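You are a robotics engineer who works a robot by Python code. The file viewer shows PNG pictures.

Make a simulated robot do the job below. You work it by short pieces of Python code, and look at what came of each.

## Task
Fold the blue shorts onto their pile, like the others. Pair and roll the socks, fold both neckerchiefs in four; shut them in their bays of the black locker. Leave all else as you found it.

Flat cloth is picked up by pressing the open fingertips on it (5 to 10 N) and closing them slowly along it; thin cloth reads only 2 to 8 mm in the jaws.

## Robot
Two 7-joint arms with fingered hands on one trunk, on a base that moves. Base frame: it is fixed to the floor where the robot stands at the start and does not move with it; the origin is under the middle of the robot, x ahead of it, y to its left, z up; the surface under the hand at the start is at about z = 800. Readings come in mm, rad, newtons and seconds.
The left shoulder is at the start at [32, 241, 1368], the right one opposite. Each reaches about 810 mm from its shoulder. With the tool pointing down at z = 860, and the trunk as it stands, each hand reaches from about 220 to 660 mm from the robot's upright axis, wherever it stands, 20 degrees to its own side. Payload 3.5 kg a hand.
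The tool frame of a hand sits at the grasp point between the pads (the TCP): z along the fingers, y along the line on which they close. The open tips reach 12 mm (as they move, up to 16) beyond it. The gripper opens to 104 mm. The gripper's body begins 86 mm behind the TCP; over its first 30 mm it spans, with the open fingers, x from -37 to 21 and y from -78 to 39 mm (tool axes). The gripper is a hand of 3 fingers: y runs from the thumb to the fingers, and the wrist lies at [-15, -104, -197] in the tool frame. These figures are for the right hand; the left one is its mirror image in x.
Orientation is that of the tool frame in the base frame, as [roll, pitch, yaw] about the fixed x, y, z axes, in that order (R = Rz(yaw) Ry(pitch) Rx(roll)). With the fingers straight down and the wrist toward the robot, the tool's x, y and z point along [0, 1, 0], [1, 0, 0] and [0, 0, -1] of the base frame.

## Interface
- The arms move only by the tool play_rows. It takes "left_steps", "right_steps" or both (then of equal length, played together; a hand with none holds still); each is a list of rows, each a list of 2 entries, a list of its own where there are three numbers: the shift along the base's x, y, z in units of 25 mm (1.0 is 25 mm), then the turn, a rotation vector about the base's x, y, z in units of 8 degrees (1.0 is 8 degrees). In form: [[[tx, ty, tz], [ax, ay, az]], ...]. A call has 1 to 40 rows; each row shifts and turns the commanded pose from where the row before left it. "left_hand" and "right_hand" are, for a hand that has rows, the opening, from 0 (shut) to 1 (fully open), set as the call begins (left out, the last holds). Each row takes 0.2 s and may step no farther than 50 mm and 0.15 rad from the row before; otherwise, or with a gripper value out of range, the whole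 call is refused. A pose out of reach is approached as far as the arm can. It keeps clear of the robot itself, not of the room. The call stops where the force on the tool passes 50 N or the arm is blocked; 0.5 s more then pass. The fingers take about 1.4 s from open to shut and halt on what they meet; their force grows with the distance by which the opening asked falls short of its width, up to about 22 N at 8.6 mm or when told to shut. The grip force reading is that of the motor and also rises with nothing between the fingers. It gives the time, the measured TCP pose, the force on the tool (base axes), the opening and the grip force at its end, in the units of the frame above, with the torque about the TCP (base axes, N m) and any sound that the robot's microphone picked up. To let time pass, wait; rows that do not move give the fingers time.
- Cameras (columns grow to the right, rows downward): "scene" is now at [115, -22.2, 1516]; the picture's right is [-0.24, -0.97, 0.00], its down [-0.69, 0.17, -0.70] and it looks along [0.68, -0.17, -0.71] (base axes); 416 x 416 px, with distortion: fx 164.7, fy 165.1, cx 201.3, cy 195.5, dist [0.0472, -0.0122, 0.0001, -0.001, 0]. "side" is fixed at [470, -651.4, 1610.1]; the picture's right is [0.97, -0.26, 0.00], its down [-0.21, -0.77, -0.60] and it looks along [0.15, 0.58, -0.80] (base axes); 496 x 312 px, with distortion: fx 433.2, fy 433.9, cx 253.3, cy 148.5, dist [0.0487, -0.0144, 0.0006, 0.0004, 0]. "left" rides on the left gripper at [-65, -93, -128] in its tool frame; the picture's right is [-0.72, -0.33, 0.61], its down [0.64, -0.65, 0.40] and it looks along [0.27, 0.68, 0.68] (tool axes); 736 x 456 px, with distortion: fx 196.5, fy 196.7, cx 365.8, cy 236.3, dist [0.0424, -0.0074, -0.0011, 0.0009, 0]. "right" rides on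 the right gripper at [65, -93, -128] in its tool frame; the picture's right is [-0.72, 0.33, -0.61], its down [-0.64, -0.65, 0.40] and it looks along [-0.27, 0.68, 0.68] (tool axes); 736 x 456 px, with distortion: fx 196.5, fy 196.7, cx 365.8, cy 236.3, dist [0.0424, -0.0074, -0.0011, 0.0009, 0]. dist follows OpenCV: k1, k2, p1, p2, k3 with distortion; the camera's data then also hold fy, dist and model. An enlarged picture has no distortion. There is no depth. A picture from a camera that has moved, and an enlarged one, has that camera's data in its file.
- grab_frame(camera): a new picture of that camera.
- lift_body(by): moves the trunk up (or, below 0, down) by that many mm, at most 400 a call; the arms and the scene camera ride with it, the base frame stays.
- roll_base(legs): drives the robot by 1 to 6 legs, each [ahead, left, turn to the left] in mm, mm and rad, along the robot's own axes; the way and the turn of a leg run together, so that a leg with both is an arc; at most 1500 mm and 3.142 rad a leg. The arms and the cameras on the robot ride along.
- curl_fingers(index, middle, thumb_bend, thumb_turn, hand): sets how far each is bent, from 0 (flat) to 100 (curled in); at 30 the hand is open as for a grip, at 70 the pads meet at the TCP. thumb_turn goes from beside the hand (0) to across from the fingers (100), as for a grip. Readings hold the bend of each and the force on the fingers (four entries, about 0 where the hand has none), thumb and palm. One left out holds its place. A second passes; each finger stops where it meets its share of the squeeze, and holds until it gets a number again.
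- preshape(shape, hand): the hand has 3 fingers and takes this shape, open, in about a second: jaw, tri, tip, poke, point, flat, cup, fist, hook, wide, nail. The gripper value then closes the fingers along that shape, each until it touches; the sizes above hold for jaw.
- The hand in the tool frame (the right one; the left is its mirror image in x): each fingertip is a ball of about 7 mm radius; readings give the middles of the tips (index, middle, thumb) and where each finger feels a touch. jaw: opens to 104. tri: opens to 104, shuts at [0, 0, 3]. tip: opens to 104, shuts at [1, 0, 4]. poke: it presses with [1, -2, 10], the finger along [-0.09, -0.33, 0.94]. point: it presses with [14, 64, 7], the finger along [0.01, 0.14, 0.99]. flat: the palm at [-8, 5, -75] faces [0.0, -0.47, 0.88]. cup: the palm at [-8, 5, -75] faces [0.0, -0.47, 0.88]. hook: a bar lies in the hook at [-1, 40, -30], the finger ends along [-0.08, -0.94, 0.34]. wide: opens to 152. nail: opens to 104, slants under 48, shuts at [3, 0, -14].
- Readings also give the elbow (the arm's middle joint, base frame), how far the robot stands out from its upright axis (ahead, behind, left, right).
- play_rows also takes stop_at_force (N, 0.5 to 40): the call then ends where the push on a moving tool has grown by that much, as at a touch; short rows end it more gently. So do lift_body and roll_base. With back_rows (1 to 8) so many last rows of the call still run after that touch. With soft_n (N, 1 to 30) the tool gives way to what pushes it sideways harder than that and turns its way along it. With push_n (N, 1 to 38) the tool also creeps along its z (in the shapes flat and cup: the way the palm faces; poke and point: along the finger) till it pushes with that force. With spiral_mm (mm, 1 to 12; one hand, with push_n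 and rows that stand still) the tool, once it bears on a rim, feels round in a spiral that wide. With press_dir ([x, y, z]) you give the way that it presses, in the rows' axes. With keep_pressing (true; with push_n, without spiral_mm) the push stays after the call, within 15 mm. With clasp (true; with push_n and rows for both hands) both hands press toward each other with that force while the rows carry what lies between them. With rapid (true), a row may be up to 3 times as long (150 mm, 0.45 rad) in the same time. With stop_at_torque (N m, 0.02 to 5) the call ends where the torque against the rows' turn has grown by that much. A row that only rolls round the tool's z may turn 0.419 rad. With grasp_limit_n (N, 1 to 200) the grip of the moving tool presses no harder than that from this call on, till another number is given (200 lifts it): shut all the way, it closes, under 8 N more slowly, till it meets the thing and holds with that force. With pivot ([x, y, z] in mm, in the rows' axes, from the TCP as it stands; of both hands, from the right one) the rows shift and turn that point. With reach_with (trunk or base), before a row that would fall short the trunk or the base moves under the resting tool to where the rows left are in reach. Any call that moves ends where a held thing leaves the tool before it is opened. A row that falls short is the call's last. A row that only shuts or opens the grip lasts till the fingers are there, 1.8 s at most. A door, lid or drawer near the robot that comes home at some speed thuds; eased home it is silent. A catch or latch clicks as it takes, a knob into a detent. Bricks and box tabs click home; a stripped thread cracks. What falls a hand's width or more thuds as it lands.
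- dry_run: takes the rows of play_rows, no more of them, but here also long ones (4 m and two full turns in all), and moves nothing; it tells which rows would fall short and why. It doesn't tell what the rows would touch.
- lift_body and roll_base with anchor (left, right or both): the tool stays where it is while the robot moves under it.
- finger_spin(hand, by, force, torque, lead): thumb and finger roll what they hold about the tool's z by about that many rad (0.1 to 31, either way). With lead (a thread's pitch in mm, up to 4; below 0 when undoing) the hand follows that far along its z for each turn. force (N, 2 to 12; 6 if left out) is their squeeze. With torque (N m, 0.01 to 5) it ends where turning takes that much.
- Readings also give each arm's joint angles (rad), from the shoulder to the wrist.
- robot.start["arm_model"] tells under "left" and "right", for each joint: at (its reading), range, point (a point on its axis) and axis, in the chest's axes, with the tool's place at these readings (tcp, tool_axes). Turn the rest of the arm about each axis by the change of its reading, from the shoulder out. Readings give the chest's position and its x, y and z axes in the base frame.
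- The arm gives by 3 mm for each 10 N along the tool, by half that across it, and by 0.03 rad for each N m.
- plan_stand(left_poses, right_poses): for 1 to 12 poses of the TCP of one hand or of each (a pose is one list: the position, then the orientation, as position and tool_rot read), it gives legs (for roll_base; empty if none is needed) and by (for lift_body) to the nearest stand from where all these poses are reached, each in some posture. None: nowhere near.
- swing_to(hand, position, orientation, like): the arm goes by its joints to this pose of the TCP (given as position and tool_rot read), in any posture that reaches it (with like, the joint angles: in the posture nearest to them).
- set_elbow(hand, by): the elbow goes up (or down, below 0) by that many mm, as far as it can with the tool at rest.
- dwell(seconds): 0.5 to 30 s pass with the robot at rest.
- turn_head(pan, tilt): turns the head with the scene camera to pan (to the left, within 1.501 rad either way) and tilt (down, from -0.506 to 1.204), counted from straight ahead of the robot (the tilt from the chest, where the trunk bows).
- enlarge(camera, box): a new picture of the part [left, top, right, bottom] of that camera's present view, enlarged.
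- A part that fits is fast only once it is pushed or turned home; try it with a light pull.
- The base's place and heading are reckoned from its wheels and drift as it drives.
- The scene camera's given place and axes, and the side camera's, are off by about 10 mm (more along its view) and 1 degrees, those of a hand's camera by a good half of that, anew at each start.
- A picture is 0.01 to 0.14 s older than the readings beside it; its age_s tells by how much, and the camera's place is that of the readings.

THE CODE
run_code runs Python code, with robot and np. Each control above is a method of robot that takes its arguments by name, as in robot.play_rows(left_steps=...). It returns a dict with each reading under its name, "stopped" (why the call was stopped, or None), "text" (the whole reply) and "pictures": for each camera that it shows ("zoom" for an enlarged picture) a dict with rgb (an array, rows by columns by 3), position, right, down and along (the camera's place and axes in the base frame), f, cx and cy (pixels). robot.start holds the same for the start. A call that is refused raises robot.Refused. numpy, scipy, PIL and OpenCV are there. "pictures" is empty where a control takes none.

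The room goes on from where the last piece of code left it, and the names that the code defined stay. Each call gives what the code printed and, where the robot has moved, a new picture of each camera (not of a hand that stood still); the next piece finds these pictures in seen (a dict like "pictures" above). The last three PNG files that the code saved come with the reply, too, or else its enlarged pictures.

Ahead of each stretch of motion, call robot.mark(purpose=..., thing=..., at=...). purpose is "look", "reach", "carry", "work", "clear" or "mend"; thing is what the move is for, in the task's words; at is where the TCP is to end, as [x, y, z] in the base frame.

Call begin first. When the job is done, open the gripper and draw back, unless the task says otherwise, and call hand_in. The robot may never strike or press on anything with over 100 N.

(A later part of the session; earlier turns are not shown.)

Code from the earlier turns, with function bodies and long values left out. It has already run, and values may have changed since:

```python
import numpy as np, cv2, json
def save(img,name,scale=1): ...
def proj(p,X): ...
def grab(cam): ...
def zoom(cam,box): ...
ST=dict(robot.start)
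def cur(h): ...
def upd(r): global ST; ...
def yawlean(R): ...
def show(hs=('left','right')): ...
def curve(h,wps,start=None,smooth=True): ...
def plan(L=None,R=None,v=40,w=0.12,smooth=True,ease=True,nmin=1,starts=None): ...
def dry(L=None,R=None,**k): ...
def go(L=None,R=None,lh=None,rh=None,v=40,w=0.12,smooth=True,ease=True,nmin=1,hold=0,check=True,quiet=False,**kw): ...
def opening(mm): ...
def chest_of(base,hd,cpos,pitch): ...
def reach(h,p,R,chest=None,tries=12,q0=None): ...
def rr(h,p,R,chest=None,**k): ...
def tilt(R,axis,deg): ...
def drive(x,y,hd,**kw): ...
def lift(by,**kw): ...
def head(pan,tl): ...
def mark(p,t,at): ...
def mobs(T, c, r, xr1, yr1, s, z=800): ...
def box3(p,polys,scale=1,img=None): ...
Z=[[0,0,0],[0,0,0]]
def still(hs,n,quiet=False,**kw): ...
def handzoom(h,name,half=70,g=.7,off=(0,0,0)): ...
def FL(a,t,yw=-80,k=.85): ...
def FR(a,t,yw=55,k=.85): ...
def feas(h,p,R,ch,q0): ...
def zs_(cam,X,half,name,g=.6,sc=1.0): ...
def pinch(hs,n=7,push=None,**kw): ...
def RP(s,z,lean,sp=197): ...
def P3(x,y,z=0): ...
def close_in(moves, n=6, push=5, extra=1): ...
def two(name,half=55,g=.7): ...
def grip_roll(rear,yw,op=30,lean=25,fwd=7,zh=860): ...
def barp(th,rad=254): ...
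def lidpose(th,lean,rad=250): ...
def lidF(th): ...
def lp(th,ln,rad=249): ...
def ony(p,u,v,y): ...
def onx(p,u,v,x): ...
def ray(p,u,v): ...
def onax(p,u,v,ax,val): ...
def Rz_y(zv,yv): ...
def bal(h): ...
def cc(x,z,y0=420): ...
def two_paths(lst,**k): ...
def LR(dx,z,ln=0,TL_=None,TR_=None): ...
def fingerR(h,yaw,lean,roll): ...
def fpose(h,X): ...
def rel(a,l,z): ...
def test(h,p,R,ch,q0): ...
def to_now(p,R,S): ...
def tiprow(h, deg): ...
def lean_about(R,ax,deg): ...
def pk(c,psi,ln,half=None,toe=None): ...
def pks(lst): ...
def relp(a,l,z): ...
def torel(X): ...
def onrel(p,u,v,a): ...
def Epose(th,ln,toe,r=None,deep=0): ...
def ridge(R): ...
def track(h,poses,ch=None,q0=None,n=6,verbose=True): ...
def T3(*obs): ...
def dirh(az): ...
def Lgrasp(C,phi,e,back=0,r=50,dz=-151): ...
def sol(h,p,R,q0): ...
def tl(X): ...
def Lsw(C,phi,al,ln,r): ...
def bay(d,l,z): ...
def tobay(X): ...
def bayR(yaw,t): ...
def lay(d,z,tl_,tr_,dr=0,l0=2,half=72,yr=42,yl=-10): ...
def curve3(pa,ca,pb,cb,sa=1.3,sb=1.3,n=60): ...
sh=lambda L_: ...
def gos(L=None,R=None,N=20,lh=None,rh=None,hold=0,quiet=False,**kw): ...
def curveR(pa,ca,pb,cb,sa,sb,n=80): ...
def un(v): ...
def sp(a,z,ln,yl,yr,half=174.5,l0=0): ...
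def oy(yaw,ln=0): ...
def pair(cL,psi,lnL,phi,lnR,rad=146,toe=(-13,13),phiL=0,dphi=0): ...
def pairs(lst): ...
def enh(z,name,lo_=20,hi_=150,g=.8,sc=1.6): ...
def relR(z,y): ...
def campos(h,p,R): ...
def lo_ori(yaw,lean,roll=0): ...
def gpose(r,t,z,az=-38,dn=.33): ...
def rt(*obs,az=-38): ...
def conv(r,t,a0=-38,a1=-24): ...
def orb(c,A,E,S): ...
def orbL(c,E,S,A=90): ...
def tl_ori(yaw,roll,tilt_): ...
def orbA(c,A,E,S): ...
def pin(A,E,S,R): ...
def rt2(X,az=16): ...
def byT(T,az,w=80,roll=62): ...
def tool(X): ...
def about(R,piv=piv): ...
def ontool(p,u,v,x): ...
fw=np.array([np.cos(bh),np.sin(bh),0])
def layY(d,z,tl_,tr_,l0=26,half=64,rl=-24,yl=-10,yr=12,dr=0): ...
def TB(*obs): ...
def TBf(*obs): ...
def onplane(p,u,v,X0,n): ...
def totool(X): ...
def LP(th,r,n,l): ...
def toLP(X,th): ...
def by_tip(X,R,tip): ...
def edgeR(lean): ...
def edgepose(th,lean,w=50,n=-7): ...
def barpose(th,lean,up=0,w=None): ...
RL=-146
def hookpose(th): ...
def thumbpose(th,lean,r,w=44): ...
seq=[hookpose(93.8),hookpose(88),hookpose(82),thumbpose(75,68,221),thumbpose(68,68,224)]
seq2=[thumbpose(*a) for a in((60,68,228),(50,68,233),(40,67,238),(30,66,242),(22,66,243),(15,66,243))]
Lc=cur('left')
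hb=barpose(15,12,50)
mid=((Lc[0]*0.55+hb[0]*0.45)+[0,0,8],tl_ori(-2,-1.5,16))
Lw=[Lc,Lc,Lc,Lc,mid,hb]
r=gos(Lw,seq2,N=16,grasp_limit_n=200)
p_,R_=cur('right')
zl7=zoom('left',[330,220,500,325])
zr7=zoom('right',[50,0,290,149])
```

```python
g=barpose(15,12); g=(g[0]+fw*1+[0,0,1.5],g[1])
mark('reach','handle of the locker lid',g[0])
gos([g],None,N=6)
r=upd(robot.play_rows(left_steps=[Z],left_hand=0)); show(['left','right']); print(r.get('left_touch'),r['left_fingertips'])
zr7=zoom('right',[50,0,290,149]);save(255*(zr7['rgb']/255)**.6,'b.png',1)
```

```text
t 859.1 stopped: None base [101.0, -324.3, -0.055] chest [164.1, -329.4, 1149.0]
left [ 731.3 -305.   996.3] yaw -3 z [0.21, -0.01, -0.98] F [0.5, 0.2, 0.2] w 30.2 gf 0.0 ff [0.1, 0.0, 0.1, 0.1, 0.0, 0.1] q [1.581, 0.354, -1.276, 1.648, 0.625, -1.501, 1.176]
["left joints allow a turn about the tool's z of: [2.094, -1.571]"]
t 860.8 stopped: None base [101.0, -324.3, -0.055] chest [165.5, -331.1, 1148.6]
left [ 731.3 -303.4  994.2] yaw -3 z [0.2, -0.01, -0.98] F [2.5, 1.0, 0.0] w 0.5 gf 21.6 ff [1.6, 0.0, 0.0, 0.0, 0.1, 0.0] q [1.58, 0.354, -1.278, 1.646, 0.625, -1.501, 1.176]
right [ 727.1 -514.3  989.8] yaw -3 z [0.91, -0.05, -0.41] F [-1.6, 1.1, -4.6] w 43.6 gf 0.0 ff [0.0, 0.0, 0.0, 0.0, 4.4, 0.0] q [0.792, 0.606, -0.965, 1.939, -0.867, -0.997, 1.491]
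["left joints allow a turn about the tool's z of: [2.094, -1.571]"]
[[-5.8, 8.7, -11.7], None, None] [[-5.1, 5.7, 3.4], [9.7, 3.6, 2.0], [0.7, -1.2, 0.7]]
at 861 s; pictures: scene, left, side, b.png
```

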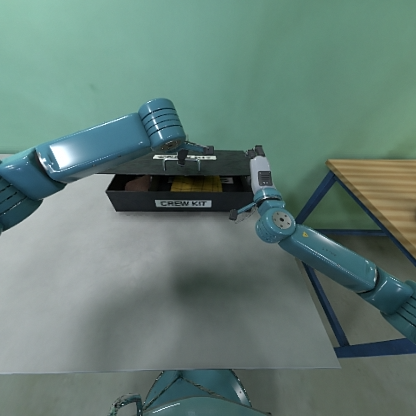

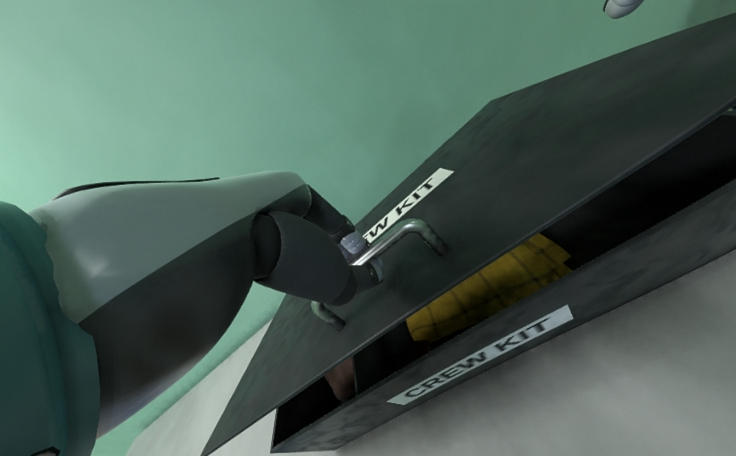

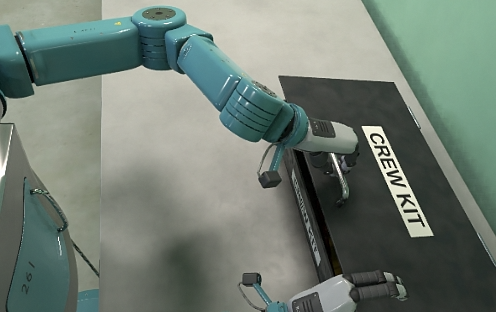

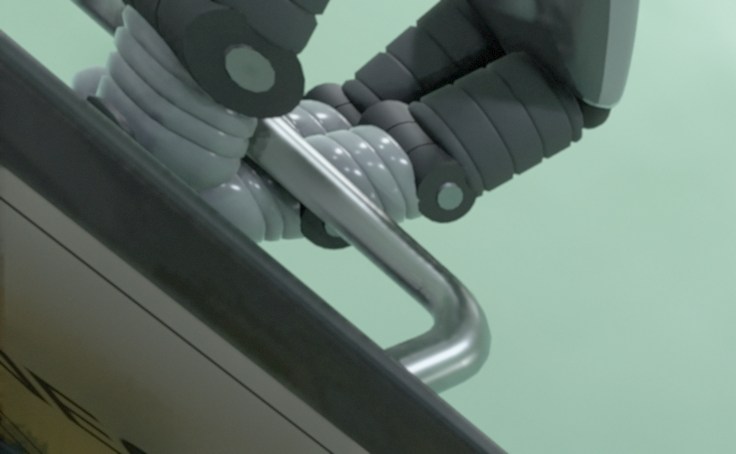

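```python
R=edgeR(66); tt=(0,-29.5,2)
o=[by_tip(LP(15,248,-17,RL),R,tt),by_tip(LP(15,280,-20,RL),R,tt),by_tip(LP(15,325,-16,RL-8),edgeR(62),tt),(bay(-105,-200,1010),tl_ori(8,0,50))]
track('right',o)
mark('clear','lid of the black locker',o[-1][0])
r=gos(None,o,N=12); show(['left']); print(r.get('left_touch'),r['left_fingertips'])
```

```text
r err 0 [0.76, 0.61, -0.98, 1.95, -0.9, -1.01, 1.5] marg 0.56 j4 elbow [243, -396, 936]
   r err 0 [0.71, 0.65, -0.98, 2.08, -0.91, -1.08, 1.46] marg 0.43 j4 elbow [229, -407, 934]
   r err 0 [0.68, 0.73, -0.97, 2.29, -0.77, -1.19, 1.33] marg 0.22 j4 elbow [216, -426, 941]
   r err 36 [0.55, 0.96, -0.73, 2.48, -0.38, -1.1, 1.13] marg 0.03 j4 elbow [174, -479, 976]
Traceback (most recent call last):
  File "code398", line 5, in <module>
    r=gos(None,o,N=12); show(['left']); print(r.get('left_touch'),r['left_fingertips'])
  File "code261", line 11, in gos
    if 'would fall short' in t or 'refus' in t: raise RuntimeError('not run: '+t)
                                                ^^^^^^^^^^^^^^^^^^^^^^^^^^^^^^^^^
RuntimeError: not run: right hand would fall short: row 9, 10, 11 (row 9: joint 4 at its end (1 is at the shoulder); short by 5.0 mm and 0.017 rad; the last pose is in reach with the trunk moved by 50.0 mm; with reach_with the robot looks for a place from which the rows are in reach)
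right fingertips at the last pose, as now bent (base frame): [[599.0, -548.0, 1029.0], [599.0, -565.0, 1031.0], [561.0, -560.0, 986.0]]
at 861 s; pictures: scene, side
```

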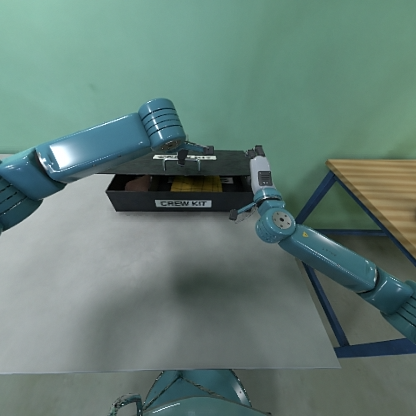

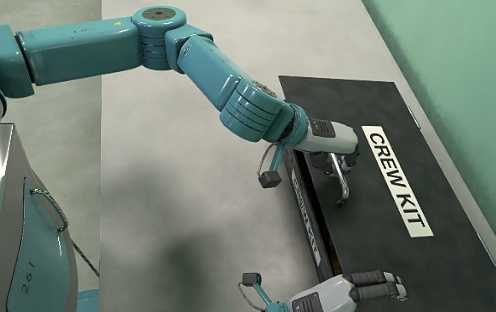

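```python
o[-1]=(bay(-95,-150,965),tl_ori(0,0,36)); o[2]=by_tip(LP(15,320,-16,RL),edgeR(61),tt)
track('right',o)
a=tobay(relp(*campos('right',*o[-1])));print('cam',a,[tobay(relp(*campos('left',*barpose(t_,27-t_)))) for t_ in(15,0)])
print([tobay(p[0]).tolist() for p in o])
```

```text
r err 0 [0.76, 0.61, -0.98, 1.95, -0.9, -1.01, 1.5] marg 0.56 j4 elbow [243, -396, 936]
   r err 0 [0.71, 0.65, -0.98, 2.08, -0.91, -1.08, 1.46] marg 0.43 j4 elbow [229, -407, 934]
   r err 0 [0.7, 0.69, -0.97, 2.27, -0.74, -1.2, 1.3] marg 0.24 j4 elbow [224, -417, 939]
   r err 3 [0.75, 0.69, -0.9, 2.48, -0.21, -1.56, 1.06] marg 0.03 j4 elbow [234, -417, 946]
cam [-245.5  -85.  1013.9] [array([ -84.3,   -3. , 1100.6]), array([-122.9,   -3. , 1003.4])]
[[31.7, -146.0, 981.0], [0.0, -146.0, 986.4], [-35.2, -146.0, 999.6], [-95.0, -150.0, 965.0]]
at 861 s; pictures: none, as the robot has not moved
```

```python
o[-1]=(bay(-72,-150,990),tl_ori(0,0,50))
track('right',o)
mark('clear','lid of the black locker',o[-1][0])
r=gos(None,o,N=10); show(['left']); print(r.get('left_touch'),r['left_fingertips'])
```

```text
r err 0 [0.76, 0.61, -0.98, 1.95, -0.9, -1.01, 1.5] marg 0.56 j4 elbow [243, -396, 936]
   r err 0 [0.71, 0.65, -0.98, 2.08, -0.91, -1.08, 1.46] marg 0.43 j4 elbow [229, -407, 934]
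   r err 0 [0.7, 0.69, -0.97, 2.27, -0.74, -1.2, 1.3] marg 0.24 j4 elbow [224, -417, 939]
   r err 0 [0.71, 0.72, -0.95, 2.44, -0.5, -1.38, 1.15] marg 0.07 j4 elbow [223, -424, 944]
t 863.3 stopped: None base [101.0, -324.3, -0.055] chest [164.2, -329.3, 1149.8]
right [ 612.5 -507.5  990.5] yaw -3 z [0.77, -0.05, -0.64] F [-0.6, 0.2, 0.1] w 43.6 gf 0.0 ff [0.0, 0.1, 0.0, 0.0, 0.0, 0.0] q [0.709, 0.709, -0.951, 2.436, -0.504, -1.386, 1.145]
["right joints allow a turn about the tool's z of: [1.571, -5.585]"]
t 863.3 stopped: None base [101.0, -324.3, -0.055] chest [164.2, -329.3, 1149.8]
left [ 731.9 -304.6  992.8] yaw -3 z [0.2, -0.01, -0.98] F [1.4, 1.8, 0.3] w 0.0 gf 21.9 ff [5.2, 0.0, 0.0, 0.0, 19.0, 0.0] q [1.576, 0.354, -1.279, 1.644, 0.621, -1.497, 1.178]
["right joints allow a turn about the tool's z of: [1.571, -5.585]"]
[[-7.7, 8.9, -11.3], None, [-1.0, 0.8, -4.4]] [[-6.5, 6.2, 3.4], [10.8, 2.4, 1.6], [0.7, -1.2, 0.7]]
at 863 s; pictures: scene, right, side
```

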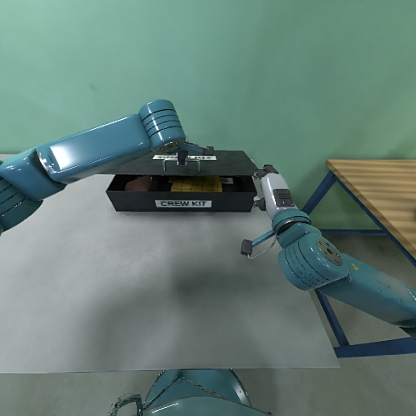

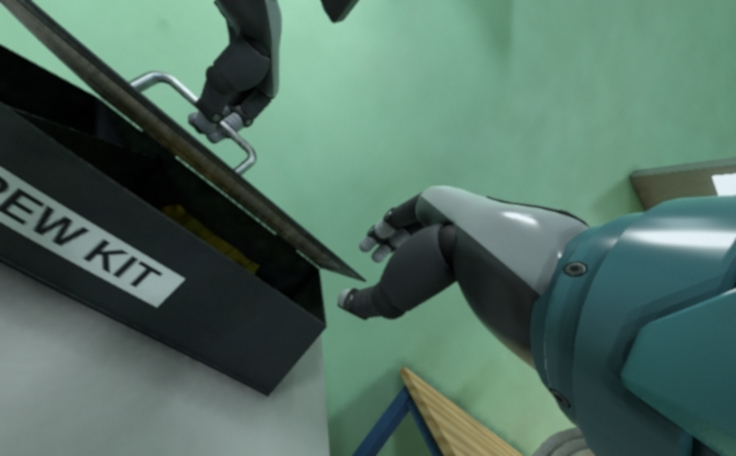

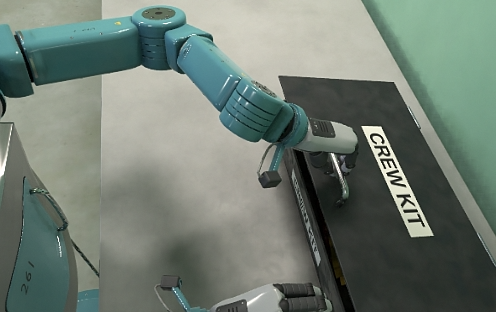

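```python
off=cur('left')[0]-barpose(15,12)[0]; print(off.round(1))
w=[barpose(t_,ln) for t_,ln in((10,16),(5,20),(1.5,22.5),(-0.6,24))]
w=[(p+fw*1,R) for p,R in w]
mark('work','lid of the black locker',w[-1][0])
r=gos(w,None,N=16,hold=2); print(r.get('left_touch'),r['left_fingertips']); print([l for l in r['text'].split('\n') if 'sound' in l or 'hear' in l or 'mean' in l])
```

```text
[ 1.3  0.3 -1.9]
t 867.0 stopped: None base [101.0, -324.3, -0.055] chest [165.0, -330.4, 1147.1]
left [ 715.9 -304.9  929. ] yaw -3 z [0.41, -0.03, -0.91] F [4.6, -0.1, -0.3] w 0.0 gf 21.3 ff [8.8, 0.2, 0.0, 0.0, 0.0, 0.0] q [1.412, 0.422, -1.429, 1.831, 0.218, -1.431, 1.41]
["left joints allow a turn about the tool's z of: [1.222, -2.094]"]
[[-6.4, 9.8, -13.1], None, None] [[-6.8, 6.3, 3.6], [10.7, -0.1, 1.1], [0.8, 2.5, 0.6]]
['left_mean force: [4.13, -0.64, 0.23]', 'right_mean force: [0.24, -0.21, -0.15]']
at 867 s; pictures: scene, left, side
```

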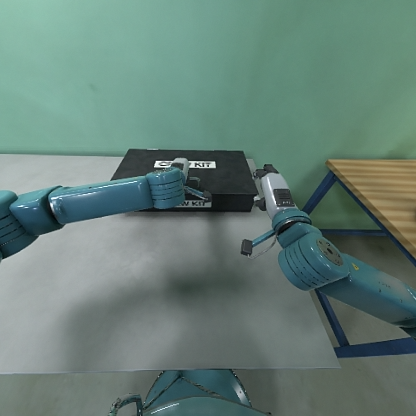

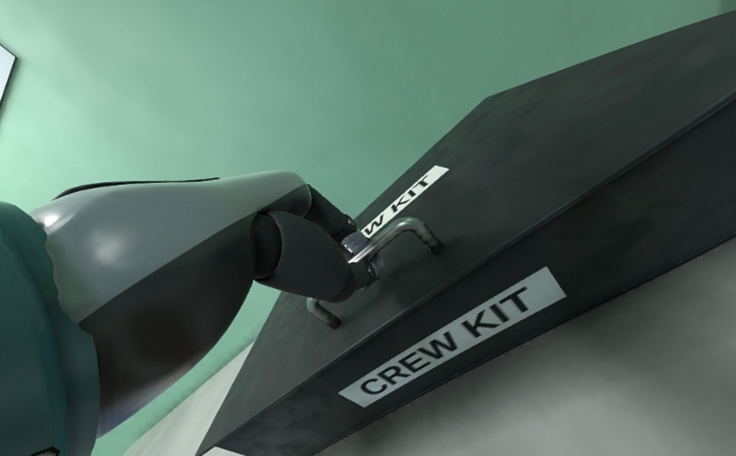

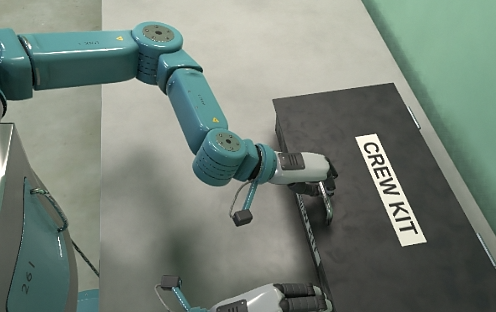

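```python
pr=grab('right');save(255*(pr['rgb']/255)**.55,'a.png',1.2)
zr8=zoom('right',[180,200,380,380]);save(255*(zr8['rgb']/255)**.45,'b.png',1.2)
```

```text
at 867 s; pictures: a.png, b.png
```

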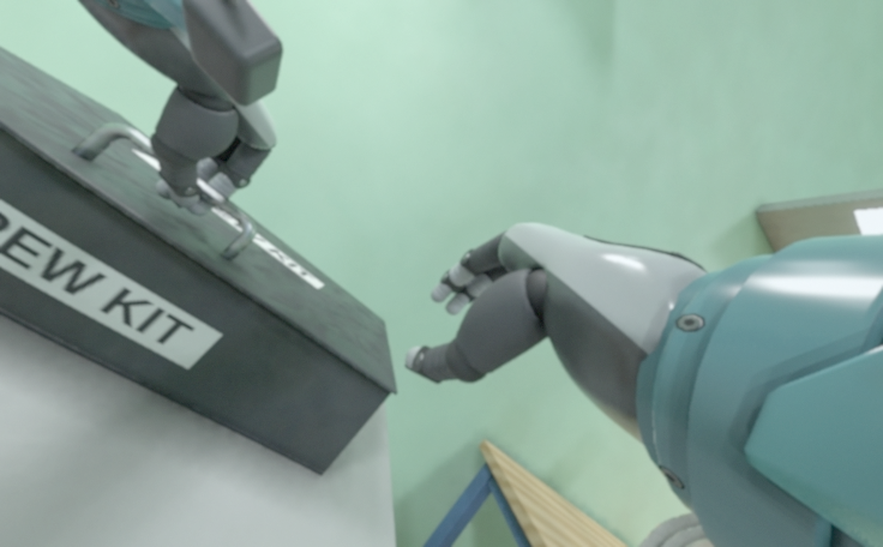

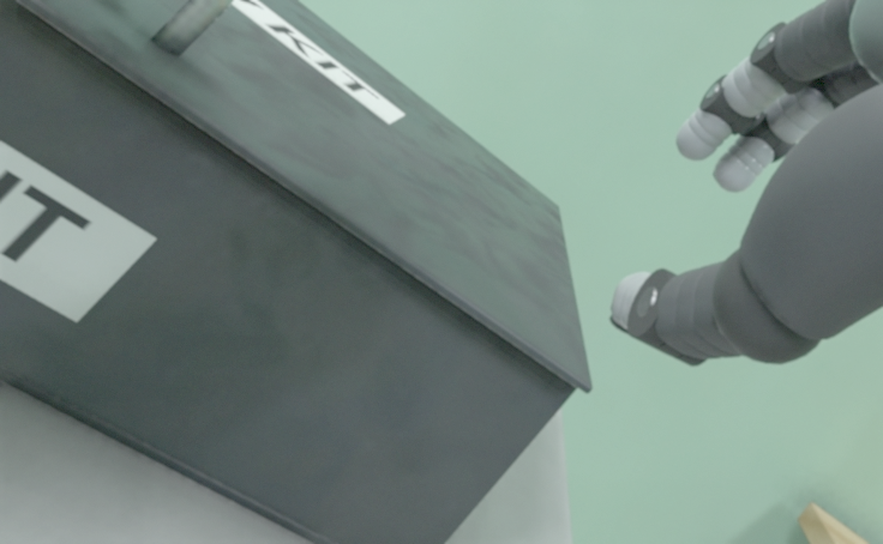

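```python
p,R=cur('left')
mark('clear','handle of the locker lid',bay(-55,105,1020))
r=go(L=[(p+[0,0,3]+fw*1.5,R)],lh=28/104,nmin=2,hold=1,quiet=True); show(['left'])
p,R=cur('left')
gos([(p-R[:,2]*35,R),(bay(-55,105,1020),tl_ori(-6,0,26))],None,N=8)
print(ST['left_fingertips'])
```

```text
t 868.8 stopped: None base [101.0, -324.3, -0.055] chest [164.0, -331.0, 1149.2]
left [ 717.1 -302.1  934.2] yaw -3 z [0.41, -0.03, -0.91] F [0.0, -0.3, -0.2] w 28.3 gf 0.0 ff [0.0, 0.0, 0.0, 0.1, 0.0, 0.0] q [1.415, 0.428, -1.422, 1.834, 0.227, -1.431, 1.403]
["left joints allow a turn about the tool's z of: [1.222, -2.094]"]
t 871.5 stopped: None base [101.0, -324.3, -0.055] chest [164.1, -331.0, 1149.0]
left [ 645.  -260.  1020.1] yaw -10 z [0.44, -0.02, -0.9] F [0.3, -0.2, 0.3] w 28.3 gf 0.1 ff [0.1, 0.0, 0.1, 0.1, 0.0, 0.0] q [1.546, 0.634, -1.325, 2.251, 0.424, -1.616, 1.318]
["left joints allow a turn about the tool's z of: [4.189, -1.571]"]
[[-5.6, 20.9, 4.2], [11.2, 21.0, 3.8], [0.7, -22.4, 3.0]]
at 872 s; pictures: scene, left, side
```

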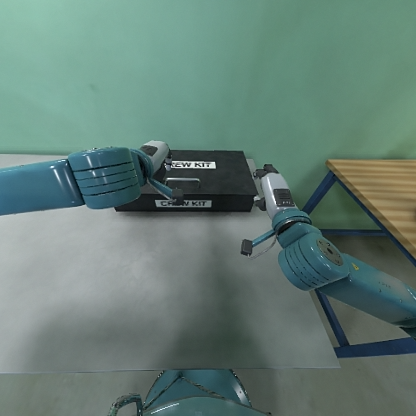

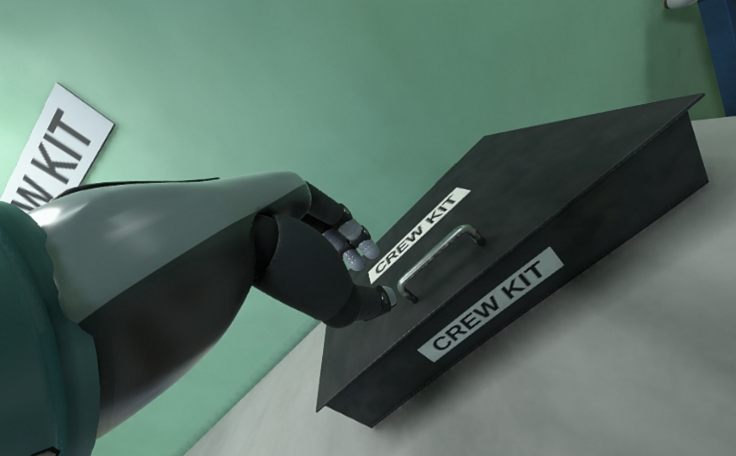

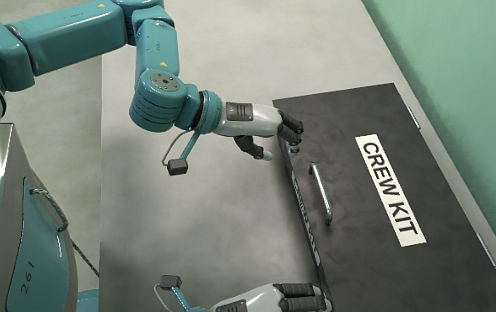

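```python
mark('clear','black locker',cur('right')[0]+[0,0,150])
lift(150)
show(['left','right'])
pc=grab('scene'); print(proj(pc,np.array([500,880,860.])))
```

```text
chest [123.7, -328.2, 1298.3] [[0.9965, -0.0519, -0.0659], [0.052, 0.9986, 0.0], [0.0658, -0.0034, 0.9978]] [-393.0, 361.0] out [583.0, 240.0, 412.0, 376.0]
t 873.9 stopped: None base [101.1, -324.3, -0.055] chest [123.7, -328.2, 1298.3]
left [ 645.6 -258.5 1168.1] yaw -10 z [0.44, -0.02, -0.9] F [0.2, 0.2, 0.4] w 28.3 gf 0.0 ff [0.0, 0.1, 0.0, 0.0, 0.1, 0.1] q [1.0, 0.41, -0.826, 2.1, 0.19, -1.628, 0.824]
right [ 612.9 -508.6 1139.7] yaw -3 z [0.76, -0.05, -0.64] F [-1.1, 0.4, 0.2] w 43.6 gf 0.1 ff [0.1, 0.0, 0.0, 0.0, 0.0, 0.0] q [0.281, 0.272, -0.457, 2.295, -0.435, -1.045, 0.609]
[[-10000. -10000.]]
at 874 s; pictures: scene, right, left, side
```

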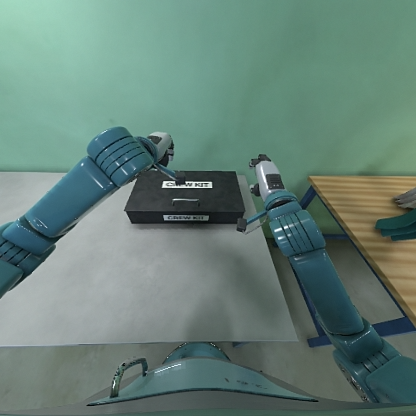

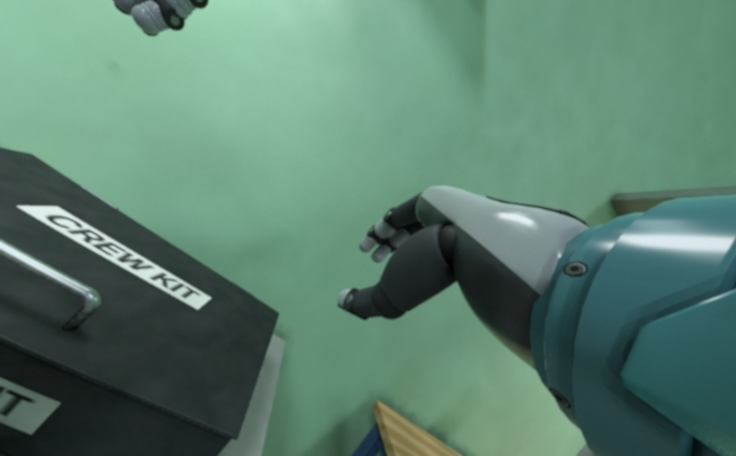

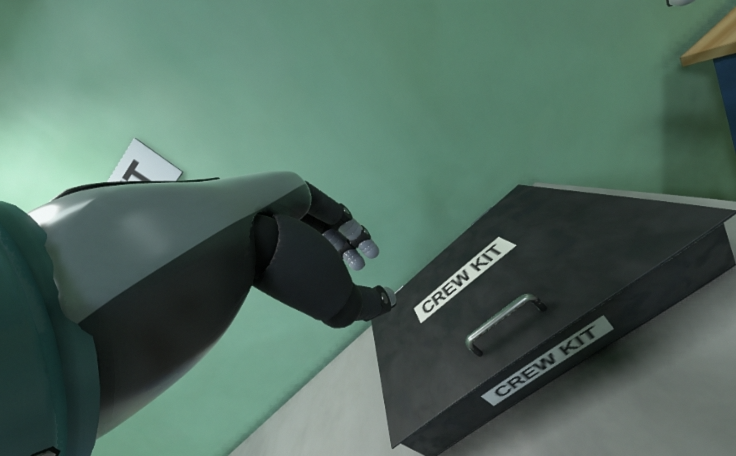

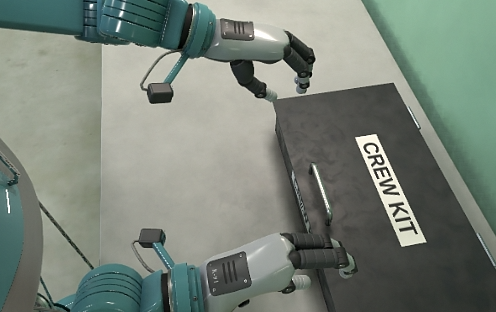

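```python
z=zoom('scene',[340,170,416,260]);save(255*(z['rgb']/255)**.7,'a.png',1.3)
mark('look','blue shorts on their pile',cur('left')[0])
head(0.85,0.55)
pc=grab('scene'); uv=proj(pc,np.array([500,880,860.]))[0]; print(uv)
z=zoom('scene',[max(0,uv[0]-45),uv[1]-40,uv[0]+45,uv[1]+40]);save(255*(z['rgb']/255)**.7,'b.png',1.6)
```

```text
[113.9 191.9]
at 875 s; pictures: scene, side, a.png, b.png
```

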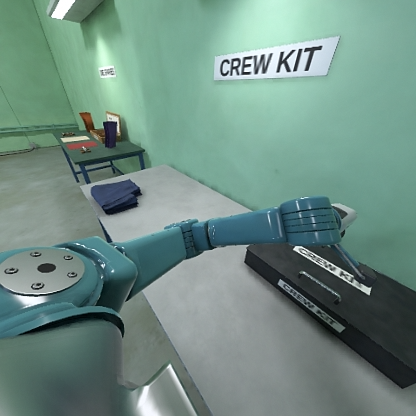

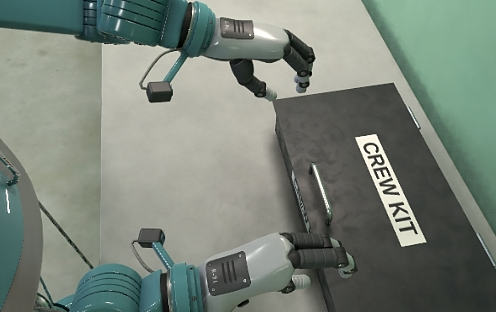

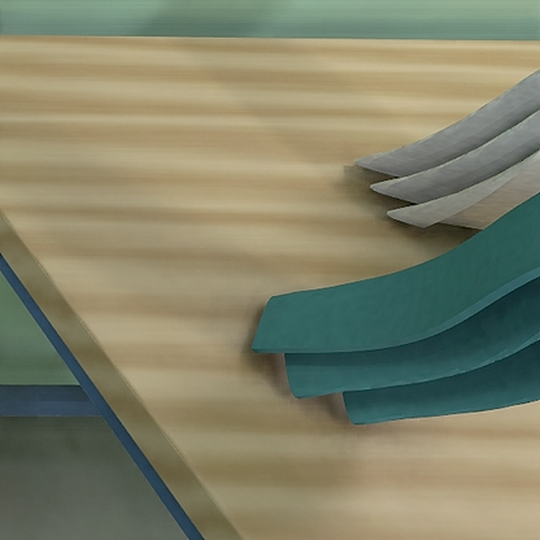

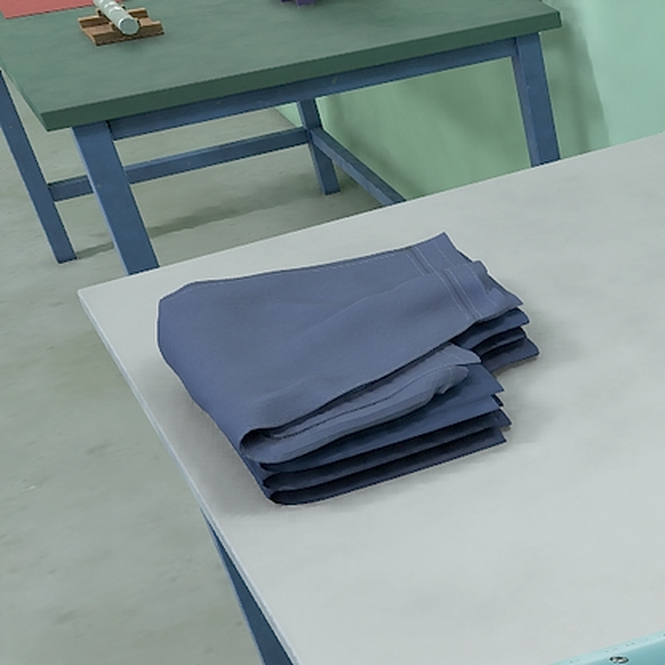

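Request:
hand_in()

```text
Handed in.
```

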